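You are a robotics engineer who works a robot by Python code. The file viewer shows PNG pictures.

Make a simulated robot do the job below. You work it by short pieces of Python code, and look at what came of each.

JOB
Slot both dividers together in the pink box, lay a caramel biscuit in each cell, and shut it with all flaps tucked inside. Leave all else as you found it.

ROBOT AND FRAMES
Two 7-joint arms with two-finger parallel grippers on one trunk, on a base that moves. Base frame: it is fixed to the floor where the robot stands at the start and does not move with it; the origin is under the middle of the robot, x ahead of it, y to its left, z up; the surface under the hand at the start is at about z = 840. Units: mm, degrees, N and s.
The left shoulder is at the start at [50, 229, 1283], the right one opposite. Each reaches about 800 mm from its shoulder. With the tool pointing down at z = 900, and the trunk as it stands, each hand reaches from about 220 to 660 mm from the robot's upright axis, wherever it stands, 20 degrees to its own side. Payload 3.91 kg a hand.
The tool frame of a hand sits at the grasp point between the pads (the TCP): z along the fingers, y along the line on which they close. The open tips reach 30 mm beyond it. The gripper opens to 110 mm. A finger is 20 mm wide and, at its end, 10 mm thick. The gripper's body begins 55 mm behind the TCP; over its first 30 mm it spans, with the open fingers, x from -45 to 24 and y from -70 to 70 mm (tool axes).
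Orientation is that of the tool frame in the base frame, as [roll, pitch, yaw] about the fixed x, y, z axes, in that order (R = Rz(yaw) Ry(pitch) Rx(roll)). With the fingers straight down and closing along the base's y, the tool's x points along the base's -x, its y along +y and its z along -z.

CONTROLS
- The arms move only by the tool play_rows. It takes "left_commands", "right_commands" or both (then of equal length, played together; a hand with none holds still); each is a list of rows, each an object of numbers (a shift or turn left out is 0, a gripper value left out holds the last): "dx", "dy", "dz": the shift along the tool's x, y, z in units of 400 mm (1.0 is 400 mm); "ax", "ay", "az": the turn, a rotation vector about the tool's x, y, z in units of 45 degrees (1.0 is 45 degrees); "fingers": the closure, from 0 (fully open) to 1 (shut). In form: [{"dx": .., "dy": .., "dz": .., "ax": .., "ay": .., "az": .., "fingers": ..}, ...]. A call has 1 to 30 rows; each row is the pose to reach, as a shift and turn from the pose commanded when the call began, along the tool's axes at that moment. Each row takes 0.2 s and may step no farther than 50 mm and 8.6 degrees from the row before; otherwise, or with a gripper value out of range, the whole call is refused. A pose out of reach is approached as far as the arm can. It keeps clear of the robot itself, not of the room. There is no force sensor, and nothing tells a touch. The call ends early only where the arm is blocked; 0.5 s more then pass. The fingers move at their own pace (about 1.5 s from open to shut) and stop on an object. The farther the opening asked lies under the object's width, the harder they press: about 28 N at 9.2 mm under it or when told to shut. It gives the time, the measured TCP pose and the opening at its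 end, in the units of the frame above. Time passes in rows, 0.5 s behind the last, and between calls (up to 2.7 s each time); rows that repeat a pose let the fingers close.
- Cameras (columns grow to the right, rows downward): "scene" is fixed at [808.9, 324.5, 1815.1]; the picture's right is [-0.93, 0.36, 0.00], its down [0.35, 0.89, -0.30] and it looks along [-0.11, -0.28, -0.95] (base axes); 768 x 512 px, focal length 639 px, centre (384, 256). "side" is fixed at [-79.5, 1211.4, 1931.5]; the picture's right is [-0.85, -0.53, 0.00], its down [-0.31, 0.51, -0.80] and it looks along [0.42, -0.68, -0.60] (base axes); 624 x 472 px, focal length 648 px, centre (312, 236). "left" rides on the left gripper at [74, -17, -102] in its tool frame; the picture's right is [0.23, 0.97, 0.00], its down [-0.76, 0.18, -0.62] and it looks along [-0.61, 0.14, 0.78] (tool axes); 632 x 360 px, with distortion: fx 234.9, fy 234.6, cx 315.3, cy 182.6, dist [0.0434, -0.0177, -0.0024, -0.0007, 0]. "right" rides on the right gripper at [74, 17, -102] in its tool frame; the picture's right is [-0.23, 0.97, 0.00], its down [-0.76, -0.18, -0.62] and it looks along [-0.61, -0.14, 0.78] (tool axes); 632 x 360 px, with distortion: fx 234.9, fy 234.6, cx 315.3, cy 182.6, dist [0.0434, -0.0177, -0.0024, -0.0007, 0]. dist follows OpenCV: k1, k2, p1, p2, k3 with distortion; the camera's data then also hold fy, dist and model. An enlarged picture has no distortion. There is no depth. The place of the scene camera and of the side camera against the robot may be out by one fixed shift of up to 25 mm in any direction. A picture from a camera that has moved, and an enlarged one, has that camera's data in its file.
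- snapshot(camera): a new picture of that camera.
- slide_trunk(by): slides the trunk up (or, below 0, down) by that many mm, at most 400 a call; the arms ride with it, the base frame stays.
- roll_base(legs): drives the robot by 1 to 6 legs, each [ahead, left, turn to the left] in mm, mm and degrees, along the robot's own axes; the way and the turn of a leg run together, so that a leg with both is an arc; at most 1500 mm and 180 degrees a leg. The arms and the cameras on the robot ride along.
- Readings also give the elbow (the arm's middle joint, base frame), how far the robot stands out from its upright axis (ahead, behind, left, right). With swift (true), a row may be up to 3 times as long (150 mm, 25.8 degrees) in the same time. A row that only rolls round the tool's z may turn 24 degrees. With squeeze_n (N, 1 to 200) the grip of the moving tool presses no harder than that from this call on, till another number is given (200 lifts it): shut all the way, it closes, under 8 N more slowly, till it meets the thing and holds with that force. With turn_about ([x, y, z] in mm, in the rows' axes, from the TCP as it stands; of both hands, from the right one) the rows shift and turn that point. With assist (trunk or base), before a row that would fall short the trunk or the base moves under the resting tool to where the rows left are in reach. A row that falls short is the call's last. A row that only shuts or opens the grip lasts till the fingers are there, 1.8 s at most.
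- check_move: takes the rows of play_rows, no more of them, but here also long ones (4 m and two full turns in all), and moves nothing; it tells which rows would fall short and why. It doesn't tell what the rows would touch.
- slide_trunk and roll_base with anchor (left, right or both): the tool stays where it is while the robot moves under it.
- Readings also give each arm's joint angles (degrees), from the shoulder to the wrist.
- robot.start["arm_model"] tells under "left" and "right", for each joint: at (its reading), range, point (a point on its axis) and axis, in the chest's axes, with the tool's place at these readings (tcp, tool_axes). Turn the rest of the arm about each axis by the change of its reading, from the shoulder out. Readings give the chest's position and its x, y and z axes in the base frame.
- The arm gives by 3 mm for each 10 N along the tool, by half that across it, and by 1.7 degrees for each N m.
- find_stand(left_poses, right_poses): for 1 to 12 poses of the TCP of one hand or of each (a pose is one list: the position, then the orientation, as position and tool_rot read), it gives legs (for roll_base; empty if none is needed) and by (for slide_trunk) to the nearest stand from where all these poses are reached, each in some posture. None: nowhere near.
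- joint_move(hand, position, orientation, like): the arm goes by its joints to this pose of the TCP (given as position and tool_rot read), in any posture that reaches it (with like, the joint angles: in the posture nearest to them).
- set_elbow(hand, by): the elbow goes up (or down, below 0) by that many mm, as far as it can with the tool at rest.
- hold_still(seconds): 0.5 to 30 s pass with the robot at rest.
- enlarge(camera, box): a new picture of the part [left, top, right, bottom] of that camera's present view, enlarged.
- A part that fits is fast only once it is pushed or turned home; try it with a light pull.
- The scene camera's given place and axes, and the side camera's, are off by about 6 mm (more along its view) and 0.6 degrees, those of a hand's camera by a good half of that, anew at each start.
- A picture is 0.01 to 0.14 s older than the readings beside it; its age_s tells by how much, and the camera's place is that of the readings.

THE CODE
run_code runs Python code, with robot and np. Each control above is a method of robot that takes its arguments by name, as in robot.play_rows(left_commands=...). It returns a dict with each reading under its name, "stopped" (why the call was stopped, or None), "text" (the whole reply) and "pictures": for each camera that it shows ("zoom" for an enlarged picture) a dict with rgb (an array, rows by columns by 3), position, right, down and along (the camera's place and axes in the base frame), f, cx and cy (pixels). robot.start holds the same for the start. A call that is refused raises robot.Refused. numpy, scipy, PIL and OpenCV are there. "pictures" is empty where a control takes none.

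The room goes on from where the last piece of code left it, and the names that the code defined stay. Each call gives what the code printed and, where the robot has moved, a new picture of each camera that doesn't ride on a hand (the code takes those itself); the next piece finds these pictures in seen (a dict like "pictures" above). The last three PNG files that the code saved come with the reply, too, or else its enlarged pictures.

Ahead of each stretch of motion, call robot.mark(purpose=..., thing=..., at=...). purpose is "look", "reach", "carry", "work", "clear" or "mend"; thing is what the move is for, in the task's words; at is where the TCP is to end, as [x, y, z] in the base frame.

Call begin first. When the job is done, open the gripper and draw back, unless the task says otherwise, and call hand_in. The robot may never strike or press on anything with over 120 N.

Request:
begin()

```text
The code runs in /workdir/runs/start0.
time_s: 0.0
left_position: [527.7, 211.5, 1084.0]
left_tool_rot: [-180.0, 0.1, -180.0]
left_opening: 110.0
left_joint angles: [89.4, 39.4, -90.5, 84.6, -90.4, 89.0, -134.8]
left_elbow: [302.1, 410.7, 1280.9]
right_position: [534.2, -193.0, 969.9]
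right_tool_rot: [180.0, 0.0, 180.0]
right_opening: 110.1
right_joint angles: [38.2, 2.2, -9.5, 77.6, 8.4, -114.9, 9.7]
right_elbow: [255.9, -236.8, 1049.8]
trunk travel left (down, up): [-503.0, 0.0]
robot x, y, heading: [-1.1, 0.5, -0.0]
stands out: [579.0, 295.0, 473.0, 295.0]
chest position: [0.1, 0.0, 1282.5]
chest axes: [[1.0, 0.0, 0.0], [0.0, 1.0, 0.0], [0.0, 0.0, 1.0]]
at 0 s; pictures: scene, side
```

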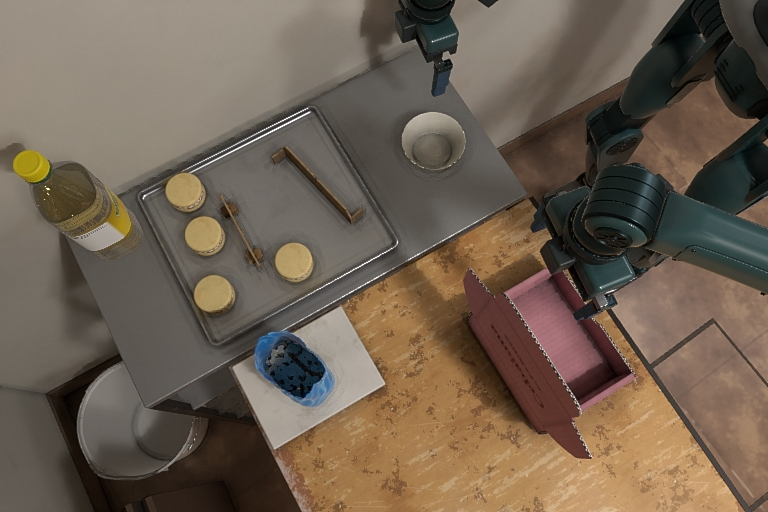

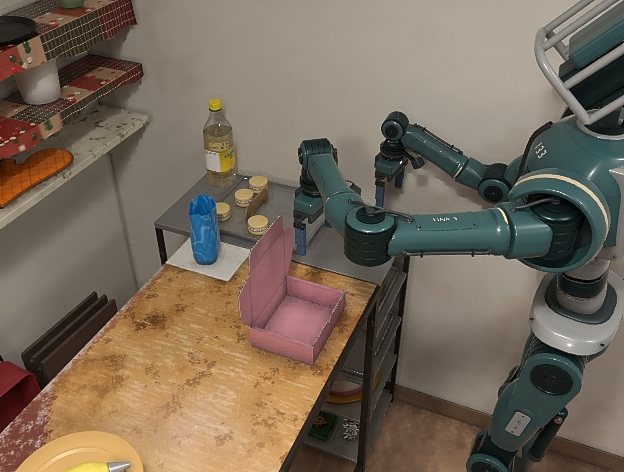

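```python
import json, os
from PIL import Image
print(robot.start.keys())
for k,v in robot.start.items():
    if k not in('pictures',): print(k, v)
for c,p in robot.start['pictures'].items():
    print(c,{k:v for k,v in p.items() if k!='rgb'})
Z={}
def zoom(cam,box,name):
    r=robot.enlarge(camera=cam,box=box); p=r['pictures']['zoom']; Z[name]=p
    Image.fromarray(p['rgb']).save(name+'.png'); print(name,p['rgb'].shape,{k:v for k,v in p.items() if k!='rgb'}); return p
zoom('scene',[440,240,680,470],'s_box')
zoom('scene',[160,120,400,330],'s_tray')
zoom('side',[220,200,380,380],'d_box')
```

```text
dict_keys(['stopped', 'text', 'time_s', 'left_position', 'left_tool_rot', 'left_opening', 'left_joint angles', 'left_elbow', 'right_position', 'right_tool_rot', 'right_opening', 'right_joint angles', 'right_elbow', 'trunk travel left (down, up)', 'robot x, y, heading', 'stands out', 'chest position', 'chest axes', 'pictures', 'arm_model'])
stopped None
text time_s: 0.0
left_position: [527.7, 211.5, 1084.0]
left_tool_rot: [-180.0, 0.1, -180.0]
left_opening: 110.0
left_joint angles: [89.4, 39.4, -90.5, 84.6, -90.4, 89.0, -134.8]
left_elbow: [302.1, 410.7, 1280.9]
right_position: [534.2, -193.0, 969.9]
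right_tool_rot: [180.0, 0.0, 180.0]
right_opening: 110.1
right_joint angles: [38.2, 2.2, -9.5, 77.6, 8.4, -114.9, 9.7]
right_elbow: [255.9, -236.8, 1049.8]
trunk travel left (down, up): [-503.0, 0.0]
robot x, y, heading: [-1.1, 0.5, -0.0]
stands out: [579.0, 295.0, 473.0, 295.0]
chest position: [0.1, 0.0, 1282.5]
chest axes: [[1.0, 0.0, 0.0], [0.0, 1.0, 0.0], [0.0, 0.0, 1.0]]
time_s 0.0
left_position [527.7, 211.5, 1084.0]
left_tool_rot [-180.0, 0.1, -180.0]
left_opening 110.0
left_joint angles [89.4, 39.4, -90.5, 84.6, -90.4, 89.0, -134.8]
left_elbow [302.1, 410.7, 1280.9]
right_position [534.2, -193.0, 969.9]
right_tool_rot [180.0, 0.0, 180.0]
right_opening 110.1
right_joint angles [38.2, 2.2, -9.5, 77.6, 8.4, -114.9, 9.7]
right_elbow [255.9, -236.8, 1049.8]
trunk travel left (down, up) [-503.0, 0.0]
robot x, y, heading [-1.1, 0.5, -0.0]
stands out [579.0, 295.0, 473.0, 295.0]
chest position [0.1, 0.0, 1282.5]
chest axes [[1.0, 0.0, 0.0], [0.0, 1.0, 0.0], [0.0, 0.0, 1.0]]
arm_model {'left': {'at': [89.39, 39.44, -90.54, 84.59, -90.37, 89.04, -134.81], 'range': [[-66.0, 170.0], [-23.0, 147.0], [-147.0, 147.0], [2.0, 144.0], [-164.0, 164.0], [-115.0, 115.0], [-172.0, 172.0]], 'point': [[50.0, 164.6, 0.0], [50.0, 229.0, 0.0], [121.8, 288.1, -0.8], [302.1, 410.5, -2.9], [384.0, 356.5, -4.6], [527.8, 211.9, -8.0], [527.8, 211.9, -63.0]], 'axis': [[0.0, -1.0, 0.0], [0.0106, 0.0, 0.9999], [-0.7723, -0.6353, 0.0082], [-0.0165, 0.0073, -0.9998], [-0.7051, 0.709, 0.0168], [0.7091, 0.7052, -0.0001], [0.0002, 0.0, 1.0]], 'slides': [False, False, False, False, False, False, False], 'tcp': [527.8, 211.9, -198.0], 'tool_axes': [[-1.0, -0.0005, 0.0002], [-0.0005, 1.0, 0.0], [-0.0002, 0.0, -1.0]]}, 'right': {'at': [38.16, 2.24, -9.5, 77.59, 8.39, -114.92, 9.7], 'range': [[-66.0, 170.0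], [-23.0, 147.0], [-147.0, 147.0], [2.0, 144.0], [-164.0, 164.0], [-115.0, 115.0], [-172.0, 172.0]], 'point': [[50.0, -164.6, 0.0], [50.0, -229.0, 0.0], [107.4, -232.6, -73.1], [257.0, -237.8, -231.5], [351.5, -224.6, -209.0], [533.9, -193.5, -123.0], [533.9, -193.5, -178.0]], 'axis': [[0.0, -1.0, 0.0], [-0.7863, 0.0, -0.6178], [0.6174, -0.0391, -0.7857], [0.106, -0.9855, 0.1323], [0.8939, 0.1527, 0.4214], [0.1684, -0.9857, -0.0001], [0.0001, 0.0001, -1.0]], 'slides': [False, False, False, False, False, False, False], 'tcp': [533.9, -193.5, -313.0], 'tool_axes': [[-1.0, 0.0, -0.0001], [0.0, 1.0, 0.0001], [0.0001, 0.0001, -1.0]]}}
scene {'position': array([ 808.9,  324.5, 1815.1]), 'right': array([-0.9311,  0.3648,  0.    ]), 'down': array([ 0.3483,  0.8891, -0.297 ]), 'along': array([-0.1083, -0.2766, -0.9549]), 'f': 638.9, 'cx': 384.0, 'cy': 256.0, 'age_s': 0.043}
right {'position': array([ 458.9, -175.5, 1071.8]), 'right': array([2.259e-01, 9.741e-01, 4.000e-04]), 'down': array([ 0.7618, -0.1769,  0.6232]), 'along': array([ 0.6073, -0.1406, -0.782 ]), 'f': 234.9, 'cx': 315.3, 'cy': 182.6, 'fy': 234.6, 'dist': array([ 0.0434, -0.0177, -0.0024, -0.0007,  0.    ]), 'model': 'radial', 'age_s': 0.033}
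left {'position': array([ 454.2,  193.7, 1185.3]), 'right': array([-0.2293,  0.9733,  0.0015]), 'down': array([0.7616, 0.1785, 0.623 ]), 'along': array([ 0.6061,  0.144 , -0.7823]), 'f': 234.9, 'cx': 315.3, 'cy': 182.6, 'fy': 234.6, 'dist': array([ 0.0434, -0.0177, -0.0024, -0.0007,  0.    ]), 'model': 'radial', 'age_s': 0.053}
side {'position': array([ -79.5, 1211.4, 1931.5]), 'right': array([-0.8506, -0.5258,  0.    ]), 'down': array([-0.3142,  0.5083, -0.8018]), 'along': array([ 0.4216, -0.682 , -0.5976]), 'f': 648.4, 'cx': 312.0, 'cy': 236.0, 'age_s': 0.039}
s_box (512, 768, 3) {'position': array([ 808.9,  324.5, 1815.1]), 'right': array([-0.9311,  0.3648,  0.    ]), 'down': array([ 0.3483,  0.8891, -0.297 ]), 'along': array([-0.1083, -0.2766, -0.9549]), 'f': 1422.3, 'cx': -7.8, 'cy': 35.6, 'age_s': 0.043}
s_tray (512, 768, 3) {'position': array([ 808.9,  324.5, 1815.1]), 'right': array([-0.9311,  0.3648,  0.    ]), 'down': array([ 0.3483,  0.8891, -0.297 ]), 'along': array([-0.1083, -0.2766, -0.9549]), 'f': 1557.7, 'cx': 637.6, 'cy': 331.6, 'age_s': 0.043}
d_box (472, 624, 3) {'position': array([ -79.5, 1211.4, 1931.5]), 'right': array([-0.8506, -0.5258,  0.    ]), 'down': array([-0.3142,  0.5083, -0.8018]), 'along': array([ 0.4216, -0.682 , -0.5976]), 'f': 1700.3, 'cx': 343.5, 'cy': 94.4, 'age_s': 0.039}
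at 0 s; pictures: s_box.png, s_tray.png, d_box.png
```

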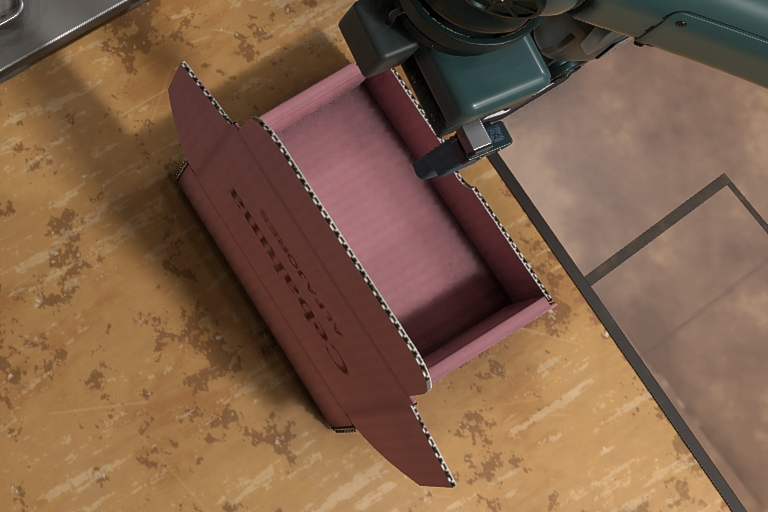

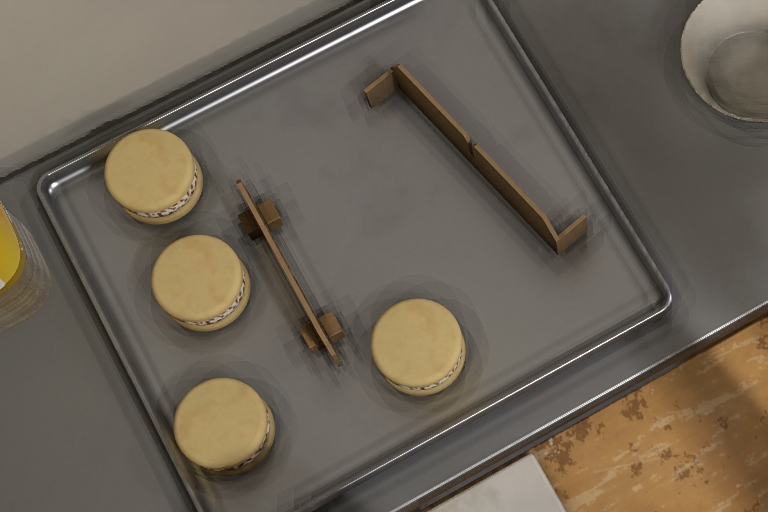

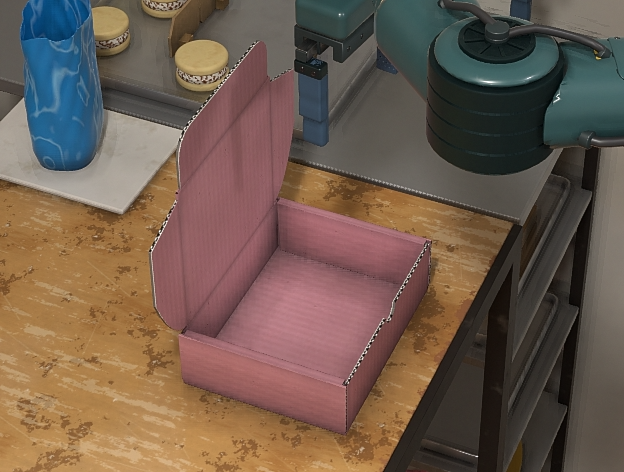

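```python
def snap(cam,name,scale=2):
    r=robot.snapshot(camera=cam); p=r['pictures'][cam]; Z[name]=p
    im=Image.fromarray(p['rgb']); im.resize((im.width*scale,im.height*scale),Image.BICUBIC).save(name+'.png'); return p
snap('left','l0'); snap('right','r0')
zoom('side',[205,165,305,245],'d_tray')
```

```text
d_tray (472, 624, 3) {'position': array([ -79.5, 1211.4, 1931.5]), 'right': array([-0.8506, -0.5258,  0.    ]), 'down': array([-0.3142,  0.5083, -0.8018]), 'along': array([ 0.4216, -0.682 , -0.5976]), 'f': 3825.6, 'cx': 648.3, 'cy': 418.9, 'age_s': 0.039}
at 0 s; pictures: l0.png, r0.png, d_tray.png
```

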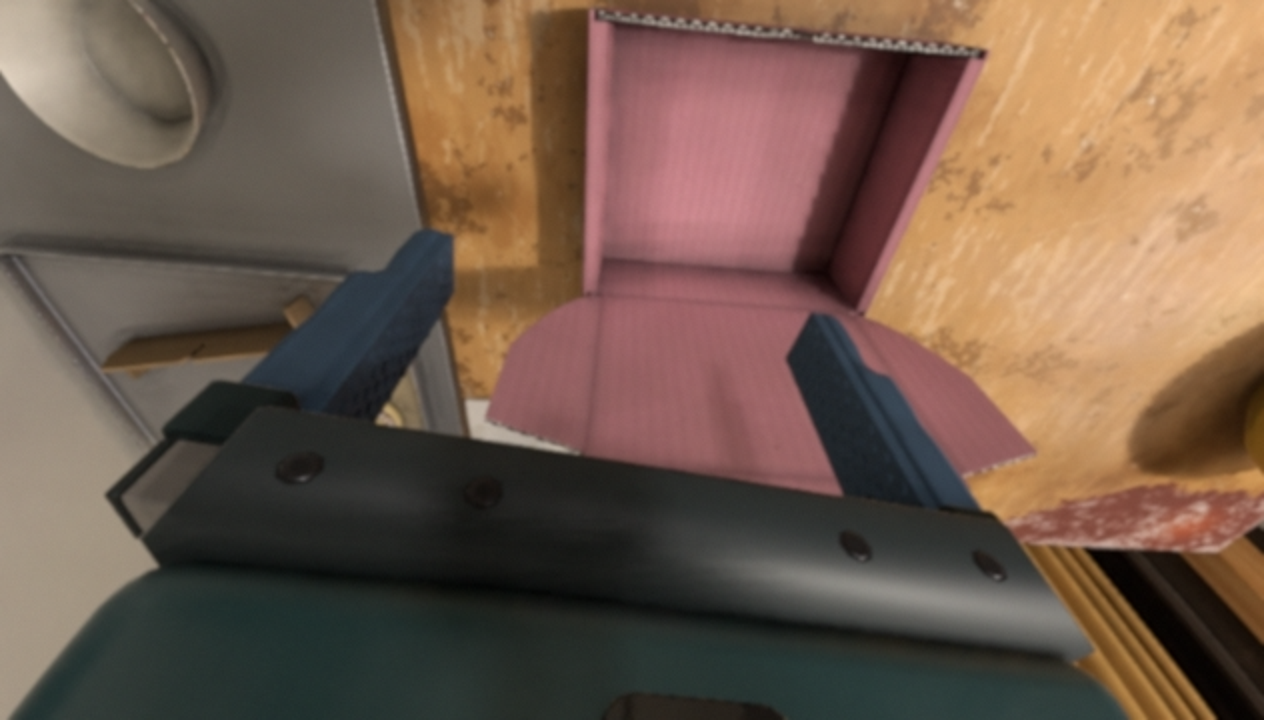

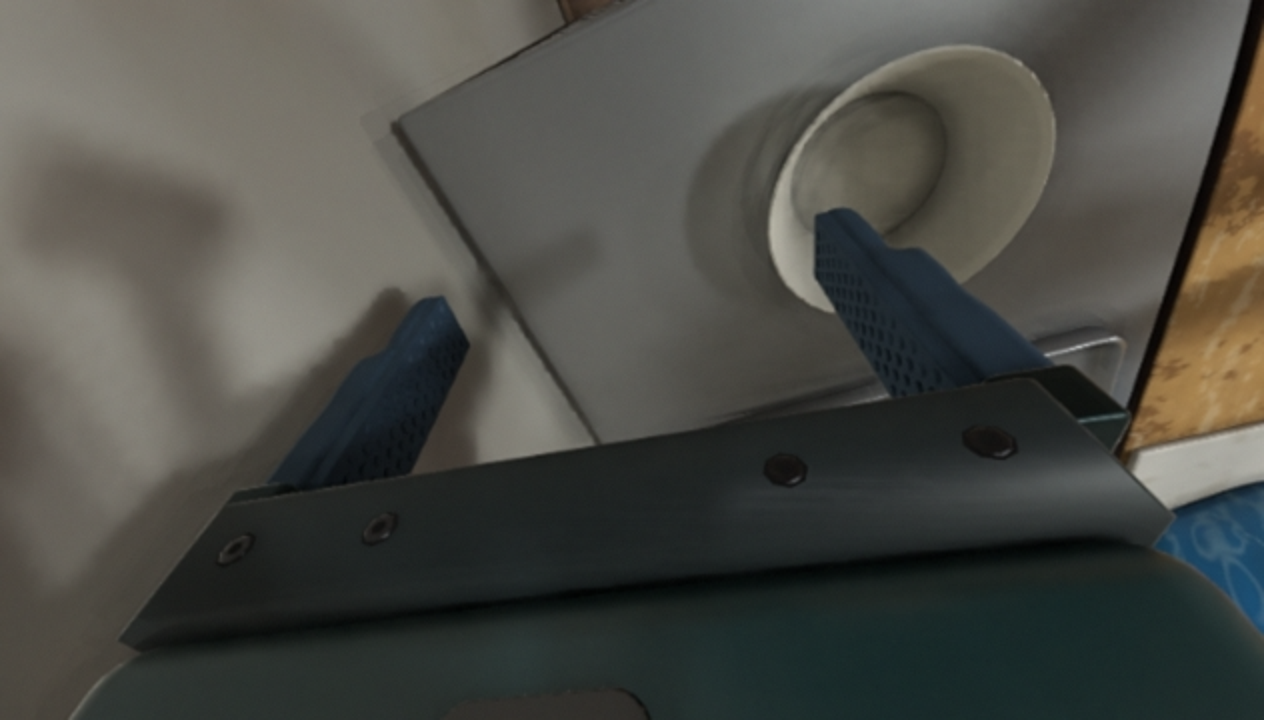

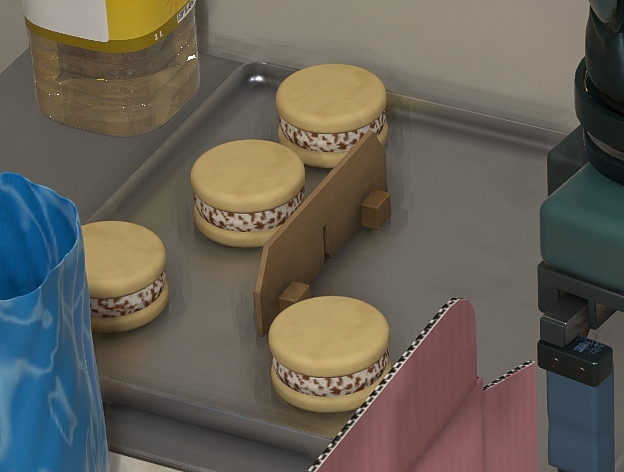

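```python
zoom('scene',[255,135,383,230],'s_d1')
zoom('scene',[180,185,308,275],'s_d2')
zoom('side',[235,183,275,223],'d_d2')
```

```text
s_d1 (512, 768, 3) {'position': array([ 808.9,  324.5, 1815.1]), 'right': array([-0.9311,  0.3648,  0.    ]), 'down': array([ 0.3483,  0.8891, -0.297 ]), 'along': array([-0.1083, -0.2766, -0.9549]), 'f': 3443.4, 'cx': 734.3, 'cy': 652.1, 'age_s': 0.043}
s_d2 (512, 768, 3) {'position': array([ 808.9,  324.5, 1815.1]), 'right': array([-0.9311,  0.3648,  0.    ]), 'down': array([ 0.3483,  0.8891, -0.297 ]), 'along': array([-0.1083, -0.2766, -0.9549]), 'f': 3634.7, 'cx': 1180.4, 'cy': 403.9, 'age_s': 0.043}
d_d2 (472, 624, 3) {'position': array([ -79.5, 1211.4, 1931.5]), 'right': array([-0.8506, -0.5258,  0.    ]), 'down': array([-0.3142,  0.5083, -0.8018]), 'along': array([ 0.4216, -0.682 , -0.5976]), 'f': 7651.2, 'cx': 984.6, 'cy': 625.4, 'age_s': 0.039}
at 0 s; pictures: s_d1.png, s_d2.png, d_d2.png
```

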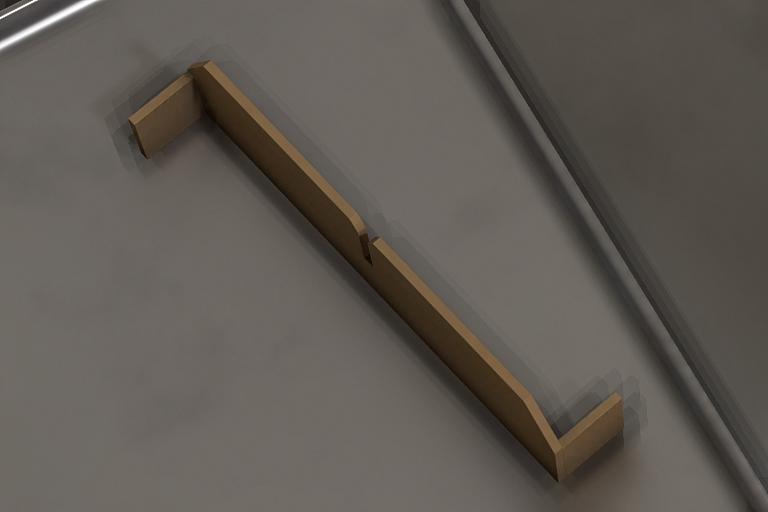

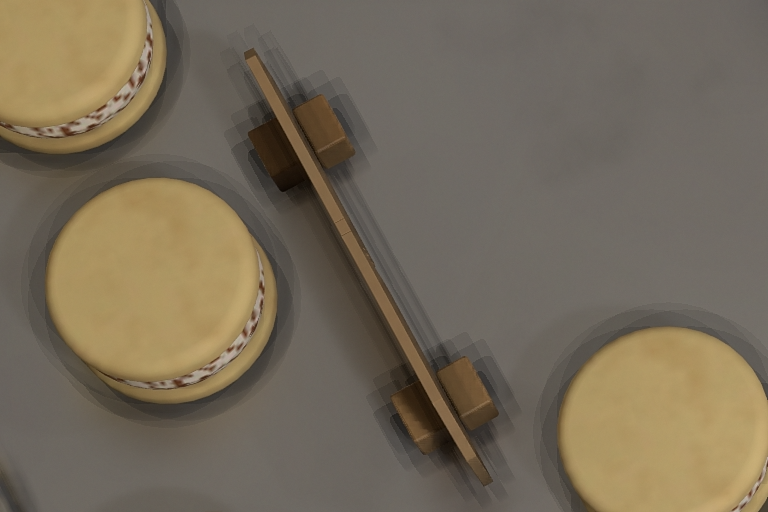

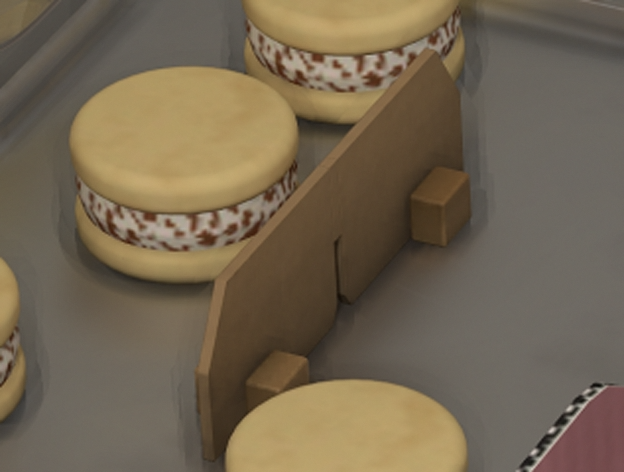

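```python
import cv2
from scipy.spatial.transform import Rotation as Rot
from scipy.optimize import least_squares
np.set_printoptions(precision=1,suppress=True,linewidth=160)
def ray(p,uv):
    u,v=uv
    if 'dist' in p and p.get('dist') is not None:
        K=np.array([[p['f'],0,p['cx']],[0,p.get('fy',p['f']),p['cy']],[0,0,1]])
        x,y=cv2.undistortPoints(np.array([[[u,v]]],float),K,np.array(p['dist']))[0,0]
    else:
        x=(u-p['cx'])/p['f']; y=(v-p['cy'])/p.get('fy',p['f'])
    d=np.array(p['along'])+x*np.array(p['right'])+y*np.array(p['down'])
    return np.array(p['position'],float),d/np.linalg.norm(d)
def onz(p,uv,z):
    o,d=ray(p,uv); return o+d*(z-o[2])/d[2]
def proj(p,X):
    X=np.atleast_2d(np.array(X,float))-p['position']
    c=np.stack([X@p['right'],X@p['down'],X@p['along']],1)
    if 'dist' in p and p.get('dist') is not None:
        K=np.array([[p['f'],0,p['cx']],[0,p.get('fy',p['f']),p['cy']],[0,0,1]])
        return cv2.projectPoints(c,np.zeros(3),np.zeros(3),K,np.array(p['dist']))[0][:,0]
    return np.stack([p['cx']+p['f']*c[:,0]/c[:,2],p['cy']+p.get('fy',p['f'])*c[:,1]/c[:,2]],1)
def tri(obs):
    A=np.zeros((3,3));b=np.zeros(3);rs=[]
    for p,uv in obs:
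        o,d=ray(p,uv);M=np.eye(3)-np.outer(d,d);A+=M;b+=M@o;rs.append((o,M))
    X=np.linalg.solve(A,b); return X,[round(float(np.linalg.norm(M@(X-o))),1) for o,M in rs]
def zoom(cam,box,name,scale=1,quiet=True):
    r=robot.enlarge(camera=cam,box=[int(b) for b in box]); p=r['pictures']['zoom']; Z[name]=p
    im=Image.fromarray(p['rgb'])
    if scale!=1: im=im.resize((im.width*scale,im.height*scale),Image.BICUBIC)
    im.save(name+'.png')
    if not quiet: print(name,p['rgb'].shape,{k:v for k,v in p.items() if k!='rgb'})
    return p
zoom('left',[230,0,530,170],'l_box',2,False)
zoom('left',[230,110,530,280],'l_lid',2,False)
zoom('left',[30,120,190,210],'l_d1',2,False)
```

```text
l_box (357, 632, 3) {'position': array([ 454.2,  193.7, 1185.3]), 'right': array([-0.2,  1. ,  0. ]), 'down': array([0.8, 0.2, 0.6]), 'along': array([ 0.6,  0.1, -0.8]), 'f': 503.4, 'cx': 181.5, 'cy': 382.4, 'age_s': 0.053}
l_lid (357, 632, 3) {'position': array([ 454.2,  193.7, 1185.3]), 'right': array([-0.2,  1. ,  0. ]), 'down': array([0.8, 0.2, 0.6]), 'along': array([ 0.6,  0.1, -0.8]), 'f': 497.0, 'cx': 183.2, 'cy': 152.2, 'age_s': 0.053}
l_d1 (357, 632, 3) {'position': array([ 454.2,  193.7, 1185.3]), 'right': array([-0.2,  1. ,  0. ]), 'down': array([0.8, 0.2, 0.6]), 'along': array([ 0.6,  0.1, -0.8]), 'f': 943.1, 'cx': 1120.8, 'cy': 247.2, 'age_s': 0.053}
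at 0 s; pictures: l_box.png, l_lid.png, l_d1.png
```

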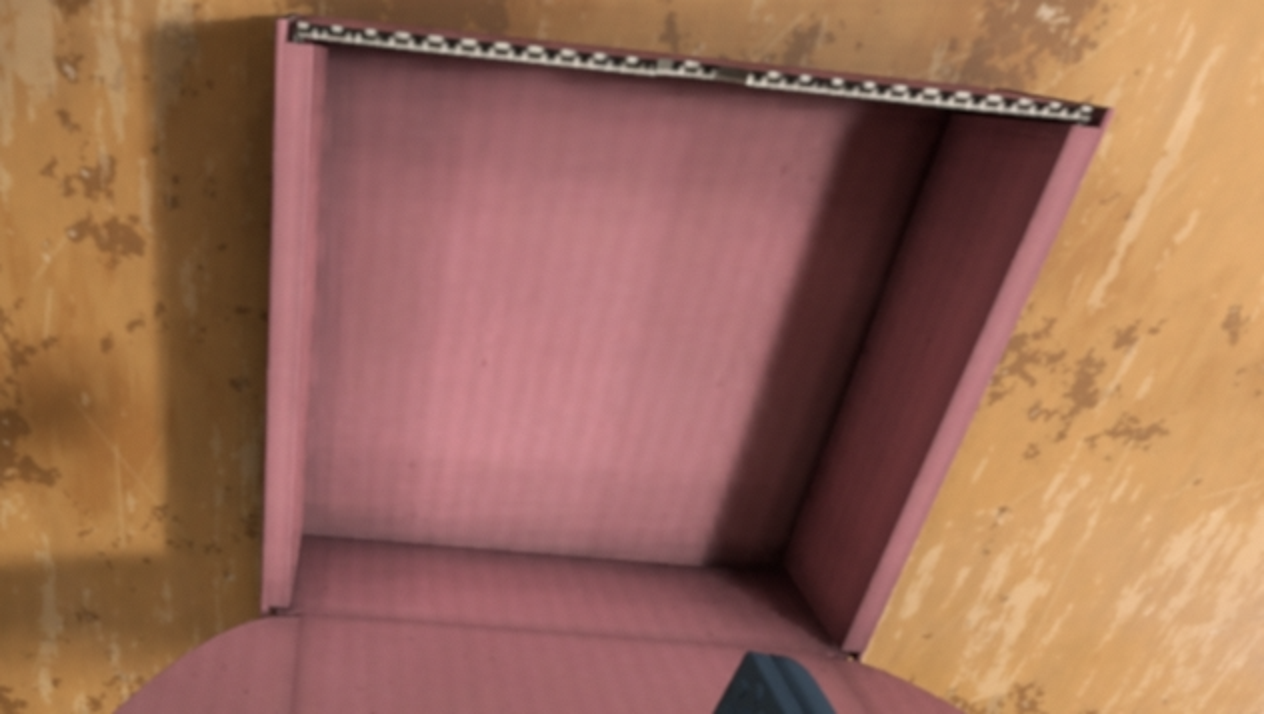

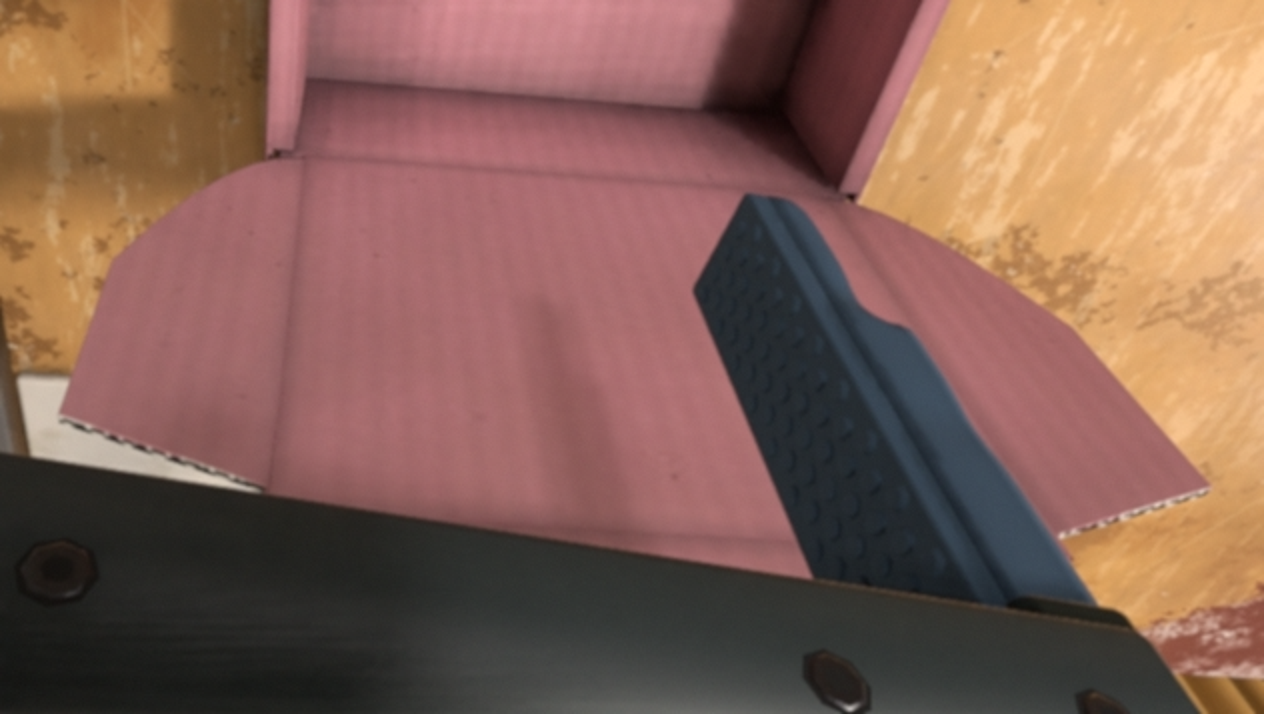

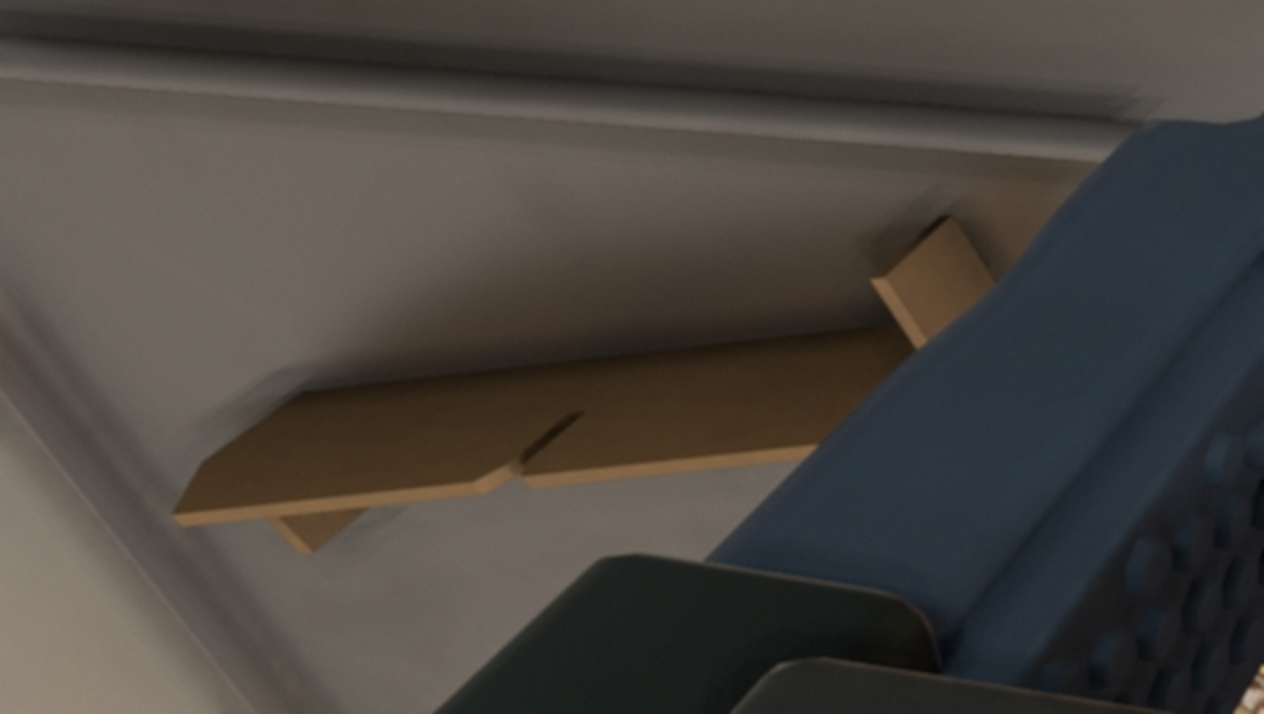

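```python
zoom('scene',[455,255,583,340],'s_b1')
zoom('scene',[520,365,648,465],'s_b2')
zoom('scene',[400,30,528,115],'s_rf')
```

```text
at 0 s; pictures: s_b1.png, s_b2.png, s_rf.png
```

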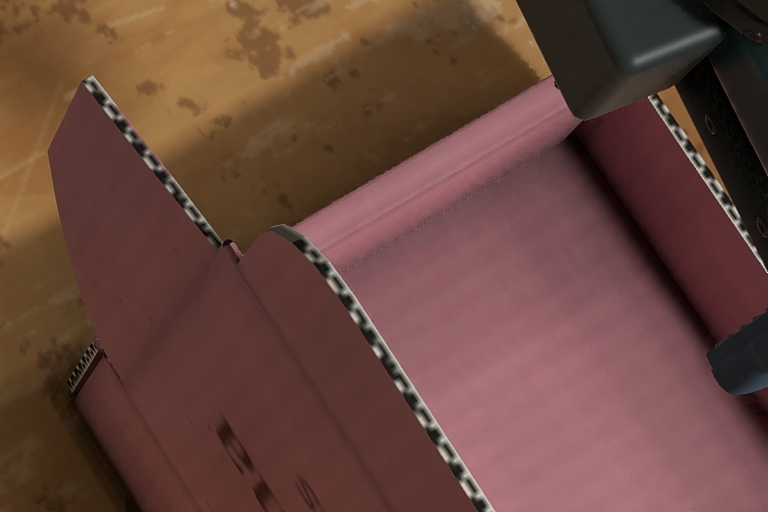

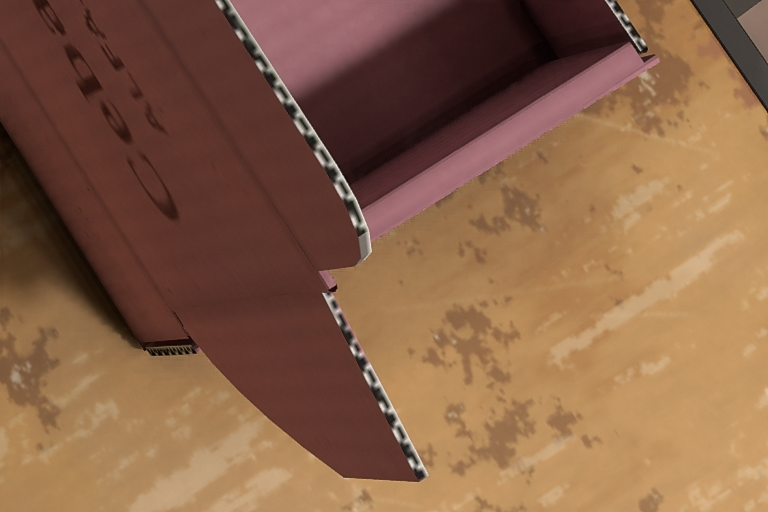

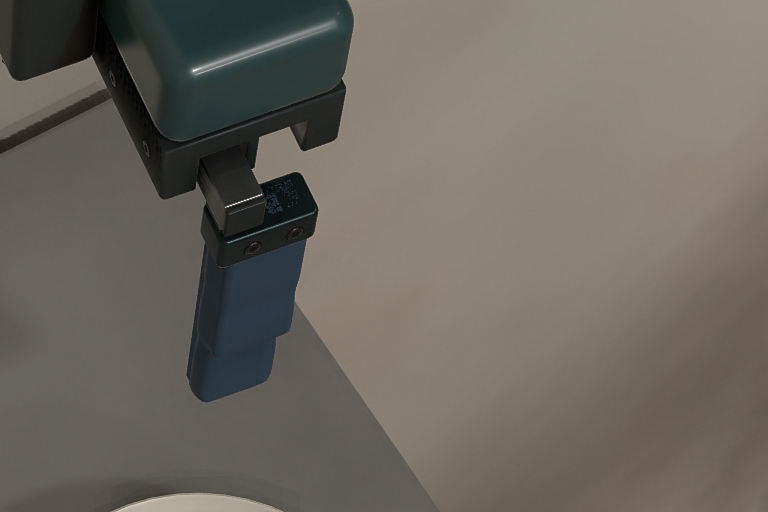

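```python
zoom('side',[232,280,356,372],'d_b1',2)
zoom('side',[226,205,330,300],'d_b2',2)
zoom('side',[340,160,444,230],'d_rf',1)
```

```text
at 0 s; pictures: d_b1.png, d_b2.png, d_rf.png
```

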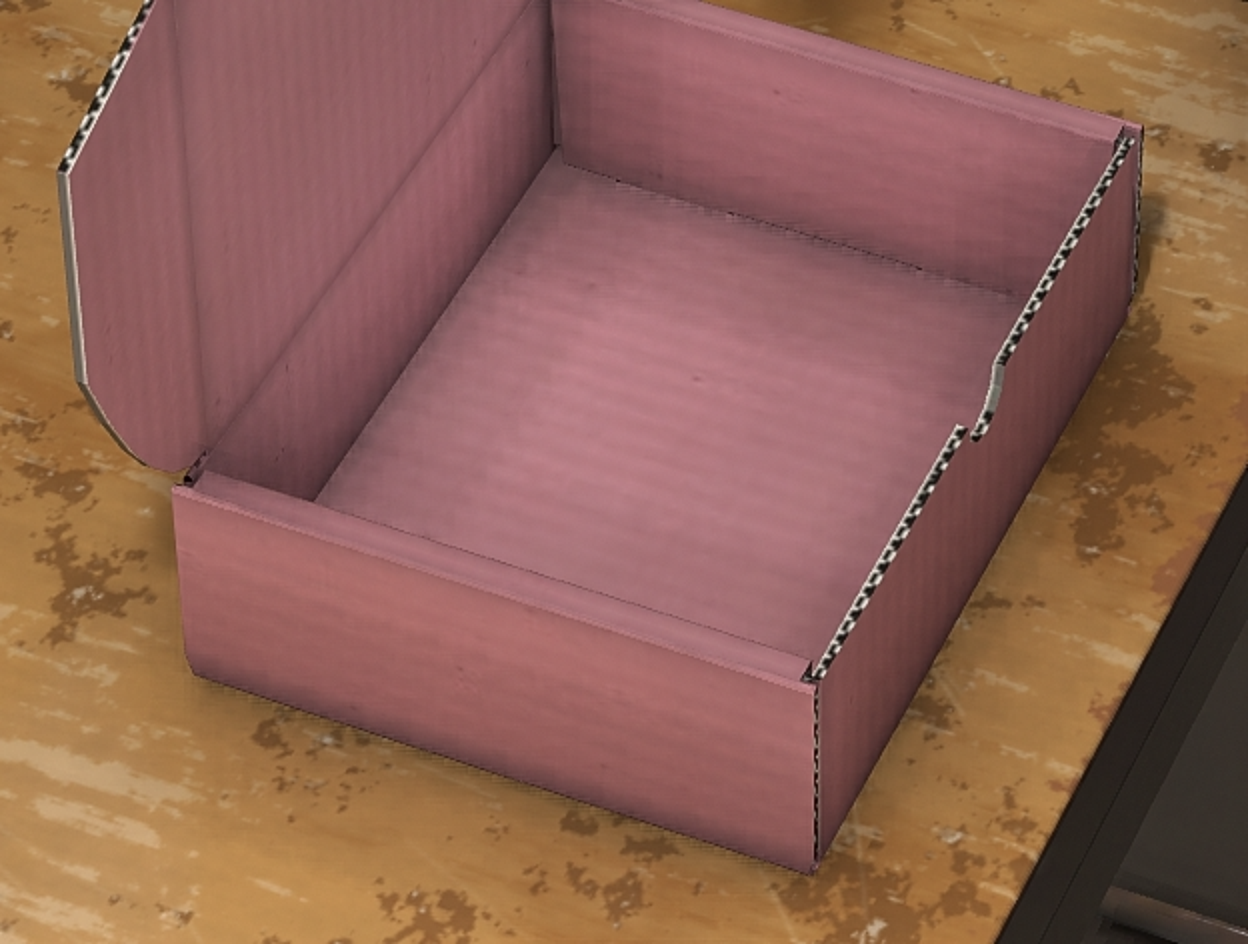

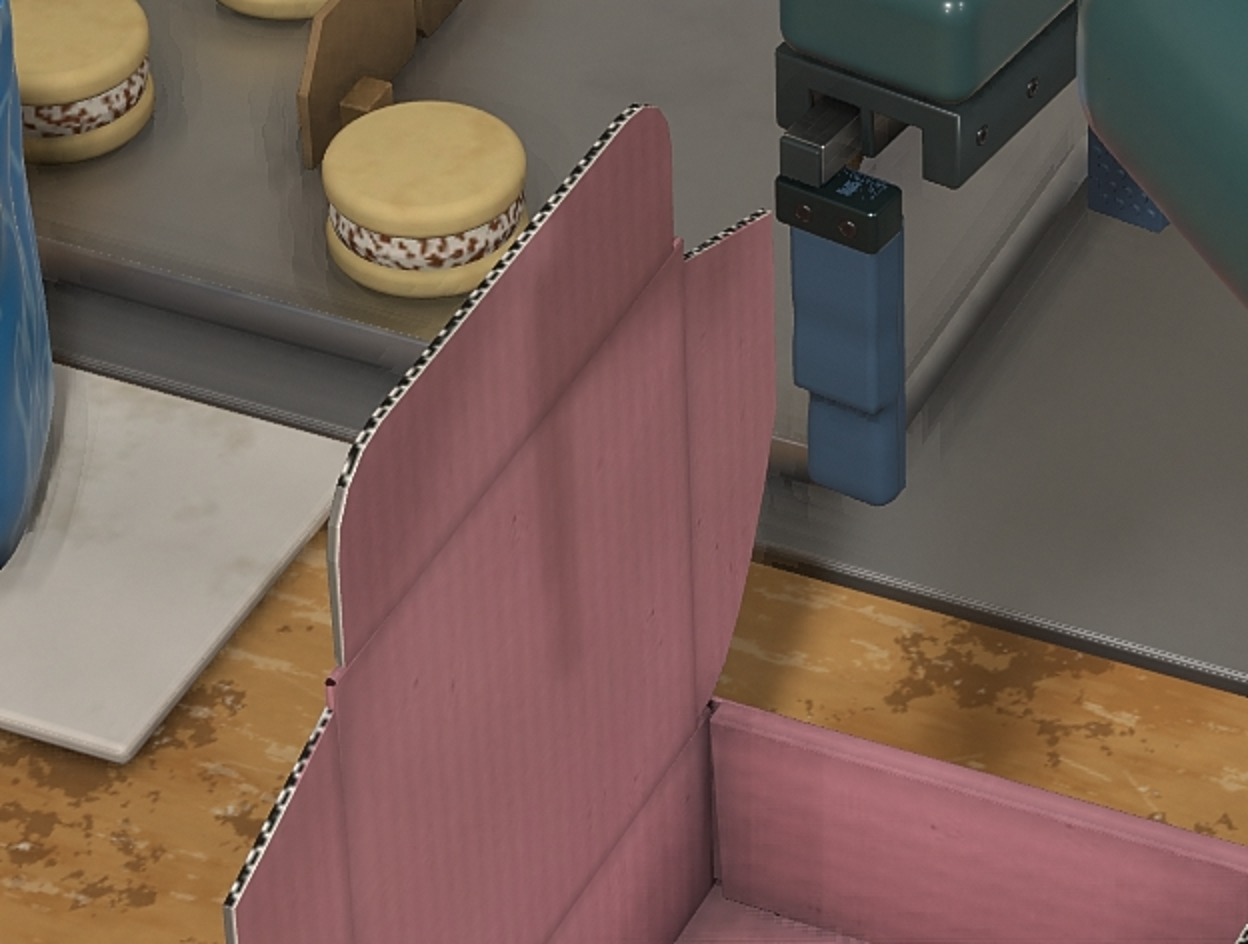

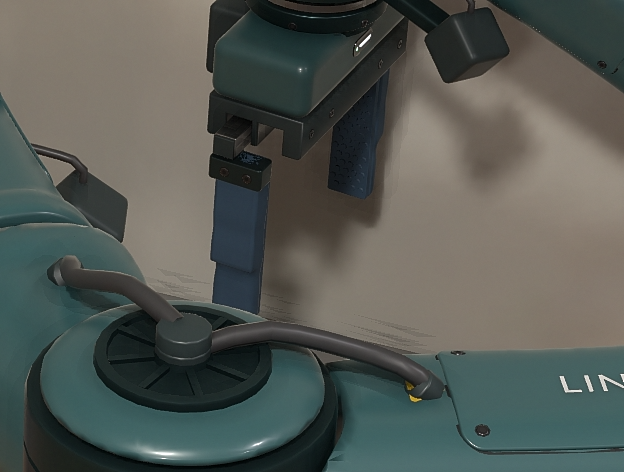

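```python
def Rm(rpy): return Rot.from_euler('xyz',rpy,degrees=True).as_matrix()
S0=robot.start
POSE={}  # picture name -> (cam, tcp, R)
def camof(name):
    return POSE[name][0]
for n in Z:
    if n.startswith('s_'): POSE[n]=('scene',None,None)
    elif n.startswith('d_'): POSE[n]=('side',None,None)
    elif n[0]=='l': POSE[n]=('left',np.array(S0['left_position']),Rm(S0['left_tool_rot']))
    elif n[0]=='r': POSE[n]=('right',np.array(S0['right_position']),Rm(S0['right_tool_rot']))
CAL={c:np.zeros(6) for c in('scene','side','left','right')}
def corr(name,cal=None):
    cal=cal or CAL
    p=dict(Z[name]); cam,t,R=POSE[name]; c=cal[cam]
    dR=Rot.from_rotvec(np.radians(c[3:])).as_matrix(); dp=c[:3]
    if R is not None: dR=R@dR@R.T; dp=R@dp
    p['position']=np.array(p['position'])+dp
    for k in('right','down','along'): p[k]=dR@np.array(p[k])
    return p
h=lambda u,v:(u/2,v/2)
OBS={
'FL':[('s_b2',(659,59)),('d_b1',h(812,690)),('l_box',h(1113,109))],
'FR':[('s_b1',(552,76)),('d_b1',h(1143,126)),('l_box',h(278,19))],
'BL':[('s_b2',(198,352)),('d_b1',h(173,489)),('l_box',h(861,655))],
'BR':[('s_b1',(97,340)),('l_box',h(262,611))],
'BLb':[('s_b2',(147,353)),('d_b1',h(190,672))],
'TL':[('s_b2',(423,479)),('d_b1',h(64,170)),('l_lid',h(1209,489))],
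'TR':[('s_b1',(88,77)),('d_b2',h(768,210)),('l_lid',h(60,417))],
'RL':[('s_b2',(328,292)),('d_b2',h(329,710))],
'RR':[('s_b1',(220,246)),('d_b2',h(686,259)),('l_lid',h(265,489))],
'KL':[('s_b2',(343,477)),('d_b1',h(82,382)),('l_lid',h(1073,326))],
'KR':[('s_b1',(48,152)),('d_b2',h(775,410)),('l_lid',h(112,262))],
'fBR':[('d_b1',h(557,150)),('l_box',h(303,535))],
'topR':[('s_b1',(296,236)),('d_b2',h(637,105))],
'topL':[('s_b2',(364,235)),('d_b2',h(343,483))],
'd1_top-':[('s_d1',(207,62)),('l_d1',h(177,519))],
'd1_slot+':[('s_d1',(376,239)),('l_d1',h(529,482))],
'd1_slot-':[('s_d1',(354,216)),('l_d1',h(481,488))],
'd1_foot+':[('s_d1',(616,395)),('l_d1',h(878,279))],
'd1_foot-':[('s_d1',(131,119)),('l_d1',h(308,551))],
'd2_top-':[('s_d2',(251,55)),('d_d2',(429,52))],
'd2_top+':[('s_d2',(474,459)),('d_d2',(219,281))],
'd2_sh+':[('s_d2',(488,483)),('d_d2',(203,373))],
}
def tool2w(name,q): return POSE[name][1]+POSE[name][2]@np.array(q,float)
KNOWN=[('s_rf',(236,392),(534.2,-128.5,940.5)),('d_b2',h(847,494),(527.7,276,1054.5)),
('s_b1',(706,355),(537.7,266.5,1054)),('d_rf',(329,188),(544.2,-248,940)),('d_rf',(366,198),(524.2,-248,940)),
('d_b2',h(1088,208),(537.7,156.5,1054)),('d_b2',h(1160,233),(517.7,156.5,1054)),
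('l_lid',h(750,195),tool2w('l0',(10,55,30))),('l_lid',h(694,290),tool2w('l0',(-10,55,30))),
('l0',h(453,237),tool2w('l0',(10,-55,30))),('l0',h(453,288),tool2w('l0',(-10,-55,30))),
('r0',h(817,214),tool2w('r0',(10,55,30))),('r0',h(815,274),tool2w('r0',(-10,55,30))),
('r0',h(442,296),tool2w('r0',(10,-55,30))),('r0',h(469,343),tool2w('r0',(-10,-55,30)))]
def rayerr(p,uv,X):
    o,d=ray(p,uv); e=(X-o)-d*((X-o)@d); return e
def bundle(verbose=True):
    global CAL,PTS
    cams=['scene','side','left','right']; keys=list(OBS)
    def unpack(x):
        cal={c:x[3+6*i:9+6*i].copy() for i,c in enumerate(cams)}
        cal['scene'][:3]+=x[:3]; cal['side'][:3]+=x[:3]; return cal
    names=set(n for k in keys for n,_ in OBS[k])|set(k[0] for k in KNOWN)
    def res(x,out=False):
        cal=unpack(x); P={n:corr(n,cal) for n in names}; r=[]; pts={}
        for k in keys:
            X,e=tri([(P[n],uv) for n,uv in OBS[k]]); pts[k]=(X,e)
            for n,uv in OBS[k]: r+=list(rayerr(P[n],uv,X)/0.8)
        ke=[]
        for n,uv,X in KNOWN:
            e=rayerr(P[n],uv,np.array(X)); r+=list(e/1.0); ke.append((n,e))
        r+=list(x[:3]/14)
        for i,c in enumerate(cams):
            s=(4,0.4) if i<2 else (2,0.25)
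            r+=list(x[3+6*i:6+6*i]/s[0])+list(x[6+6*i:9+6*i]/s[1])
        return (pts,ke) if out else np.array(r)
    s=least_squares(res,np.zeros(27),loss='soft_l1',f_scale=2); CAL=unpack(s.x); pts,ke=res(s.x,True); PTS={k:v[0] for k,v in pts.items()}
    if verbose:
        for c in cams: print(c,np.round(CAL[c],2).tolist())
        for k,v in pts.items(): print(k,v[0],v[1])
        for n,e in ke: print(n,e)
bundle()
```

```text
scene [5.43, 1.72, 1.03, 0.52, 0.2, -0.49]
side [-1.45, -3.72, 1.12, 0.09, -0.21, -0.04]
left [0.96, -0.7, 2.34, 0.42, 0.05, 0.18]
right [-6.57, -0.35, 4.51, -0.03, -0.08, -0.0]
FL [438.  370.9 898.3] [1.5, 0.7, 1.1]
FR [472.8 172.2 887.1] [8.5, 6.2, 5.6]
BL [590.9 393.5 897.7] [0.7, 1.1, 0.6]
BR [618.5 196.5 899.6] [0.0, 0.0]
BLb [590.7 393.2 840.1] [1.2, 1.2]
TL [ 584.9  429.  1023.4] [0.2, 0.2, 0.1]
TR [ 623.6  161.  1024. ] [0.3, 0.4, 0.1]
RL [ 591.5  382.4 1040.3] [0.3, 0.3]
RR [ 616.6  207.8 1041.2] [0.3, 0.4, 0.2]
KL [585.1 429.4 962.8] [0.6, 0.2, 0.7]
KR [624.4 160.6 962.9] [0.4, 0.5, 0.6]
fBR [615.1 206.5 845.6] [0.5, 0.5]
topR [ 617.   220.9 1093.6] [1.8, 1.8]
topL [ 593.5  370.3 1093. ] [0.5, 0.5]
d1_top- [ 781.1 -159.1  890.7] [0.0, 0.0]
d1_slot+ [754.3 -87.1 890.6] [0.3, 0.3]
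d1_slot- [757.7 -96.2 891. ] [0.1, 0.1]
d1_foot+ [704.6 -23.8 869.6] [0.1, 0.1]
d1_foot- [ 807.9 -160.3  869.9] [0.2, 0.2]
d2_top- [ 904.4 -116.5  891.6] [2.1, 2.1]
d2_top+ [880.   14.5 903.6] [3.6, 3.6]
d2_sh+ [882.5  15.6 877.5] [0.7, 0.7]
s_rf [ 1.  -0.4 -0.1]
d_b2 [ 0.2 -0.4  0.5]
s_b1 [-0.3 -0.5  0.2]
d_rf [-0.  -0.3  0.3]
d_rf [-0.8 -0.1 -0.3]
d_b2 [0.3 0.2 0. ]
d_b2 [-0.2  0.1 -0.2]
l_lid [-0.8 -0.5 -0.7]
l_lid [ 0.1 -0.3 -0.1]
l0 [-1.   0.9 -0.7]
l0 [1.4 1.4 0.5]
r0 [-0.3 -0.9 -0.4]
r0 [ 0.8 -0.9  0.2]
r0 [-0.5  0.8 -0.6]
r0 [0.9 0.9 0. ]
at 0 s; pictures: none, as the robot has not moved
```

```python
OBS['FR']=OBS['FR'][1:]
del OBS['d2_top+']
OBS['b1']=[('s_tray',(417,343)),('d_tray',(329,334))]
OBS['b2']=[('s_tray',(197,279)),('d_tray',(248,171))]
OBS['b3']=[('s_tray',(149,171)),('d_tray',(331,93))]
bundle()
Z['s0']=S0['pictures']['scene'];POSE['s0']=('scene',None,None)
Z['d0']=S0['pictures']['side'];POSE['d0']=('side',None,None)
s=corr('s0');d=corr('d0')
print('b4',onz(corr('s_tray'),(221,422),879))
for n,uv in dict(tabFront1=(607,312),tabFront2=(738,511),cartFL=(528,197),cartBR=(60,226),cartBL=(147,407),cartR=(390,62),trayA=(315,106),trayB=(399,243),trayC=(214,346),trayD=(137,193)).items(): print(n,onz(s,uv,843))
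print('bowl',onz(s,(433,141),895))
print('vase',tri([(s,(293,368)),(d,(203,203))]))
print('bottle cap',tri([(s,(31,165)),(d,(214,102))]))
for uv in[(500,150),(625,85)]: print('floor',onz(s,uv,0))
zoom('side',[400,230,624,472],'d_base',2)
zoom('scene',[500,0,768,300],'s_base',1)
```

```text
scene [1.94, 2.22, 2.39, 0.56, -0.05, -0.35]
side [1.01, -3.08, 1.86, 0.05, -0.08, -0.07]
left [0.84, -0.98, 2.29, 0.25, 0.17, 0.18]
right [-6.57, -0.35, 4.51, -0.03, -0.08, -0.0]
FL [437.8 371.2 898.6] [0.9, 0.5, 0.7]
FR [466.3 175.2 898.6] [0.2, 0.2]
BL [590.6 393.9 897.9] [0.2, 0.8, 0.6]
BR [618.8 197.  897.9] [0.2, 0.2]
BLb [590.7 393.4 839.8] [0.5, 0.5]
TL [ 584.6  429.4 1023.8] [0.2, 0.3, 0.2]
TR [ 623.6  161.2 1023.7] [0.1, 0.3, 0.3]
RL [ 591.2  382.8 1040.7] [0.2, 0.2]
RR [ 616.5  208.  1041.1] [0.5, 0.6, 0.1]
KL [584.8 429.8 963.1] [0.8, 0.4, 0.8]
KR [624.4 160.7 962.4] [0.8, 0.8, 0.3]
fBR [614.  207.1 846.5] [0.4, 0.4]
topR [ 616.8  221.3 1093.8] [1.7, 1.7]
topL [ 593.1  370.7 1093.4] [0.4, 0.4]
d1_top- [ 782.6 -160.5  887.2] [0.1, 0.1]
d1_slot+ [755.6 -88.  887.4] [0.2, 0.2]
d1_slot- [759.1 -97.2 887.8] [0.0, 0.0]
d1_foot+ [705.6 -24.5 866.5] [0.0, 0.0]
d1_foot- [ 809.7 -161.8  866.1] [0.1, 0.1]
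d2_top- [ 905.8 -117.8  889.4] [1.1, 1.1]
d2_sh+ [883.4  15.1 875.9] [1.7, 1.7]
b1 [835.7  19.4 872.5] [0.4, 0.4]
b2 [951.5 -72.  875.3] [0.1, 0.1]
b3 [ 958.6 -154.5  875.7] [0.0, 0.0]
s_rf [-0.4 -0.6  0.4]
d_b2 [ 0.2 -0.3  0.4]
s_b1 [-0.3 -0.8  0.2]
d_rf [0.3 0.  0.1]
d_rf [-0.5  0.2 -0.6]
d_b2 [ 0.4  0.2 -0. ]
d_b2 [-0.2  0.2 -0.3]
l_lid [-0.7 -0.6 -0.7]
l_lid [ 0.2 -0.4 -0.1]
l0 [-0.8  0.8 -0.6]
l0 [1.6 1.2 0.7]
r0 [-0.3 -0.9 -0.4]
r0 [ 0.8 -0.9  0.2]
r0 [-0.5  0.8 -0.6]
r0 [0.9 0.9 0. ]
b4 [964.7  24.5 879. ]
tabFront1 [411.6 267.8 843. ]
tabFront2 [371.9 594.  843. ]
cartFL [443.1  48.9 843. ]
cartBR [1166.8 -184.7  843. ]
cartBL [1113.7  142.9  843. ]
cartR [ 558.5 -270.6  843. ]
trayA [ 710.3 -237.5  843. ]
trayB [669.4  44.1 843. ]
trayC [994.2  92.8 843. ]
trayD [1036.2 -194.5  843. ]
bowl [562.3 -79.1 895. ]
vase (array([ 875.7,  195.2, 1021. ]), [3.5, 3.5])
bottle cap (array([1080.2, -127. , 1119.8]), [0.9, 0.9])
floor [ 138.4 -366.8    0. ]
floor [-334.4 -427.6    0. ]
at 0 s; pictures: d_base.png, s_base.png
```

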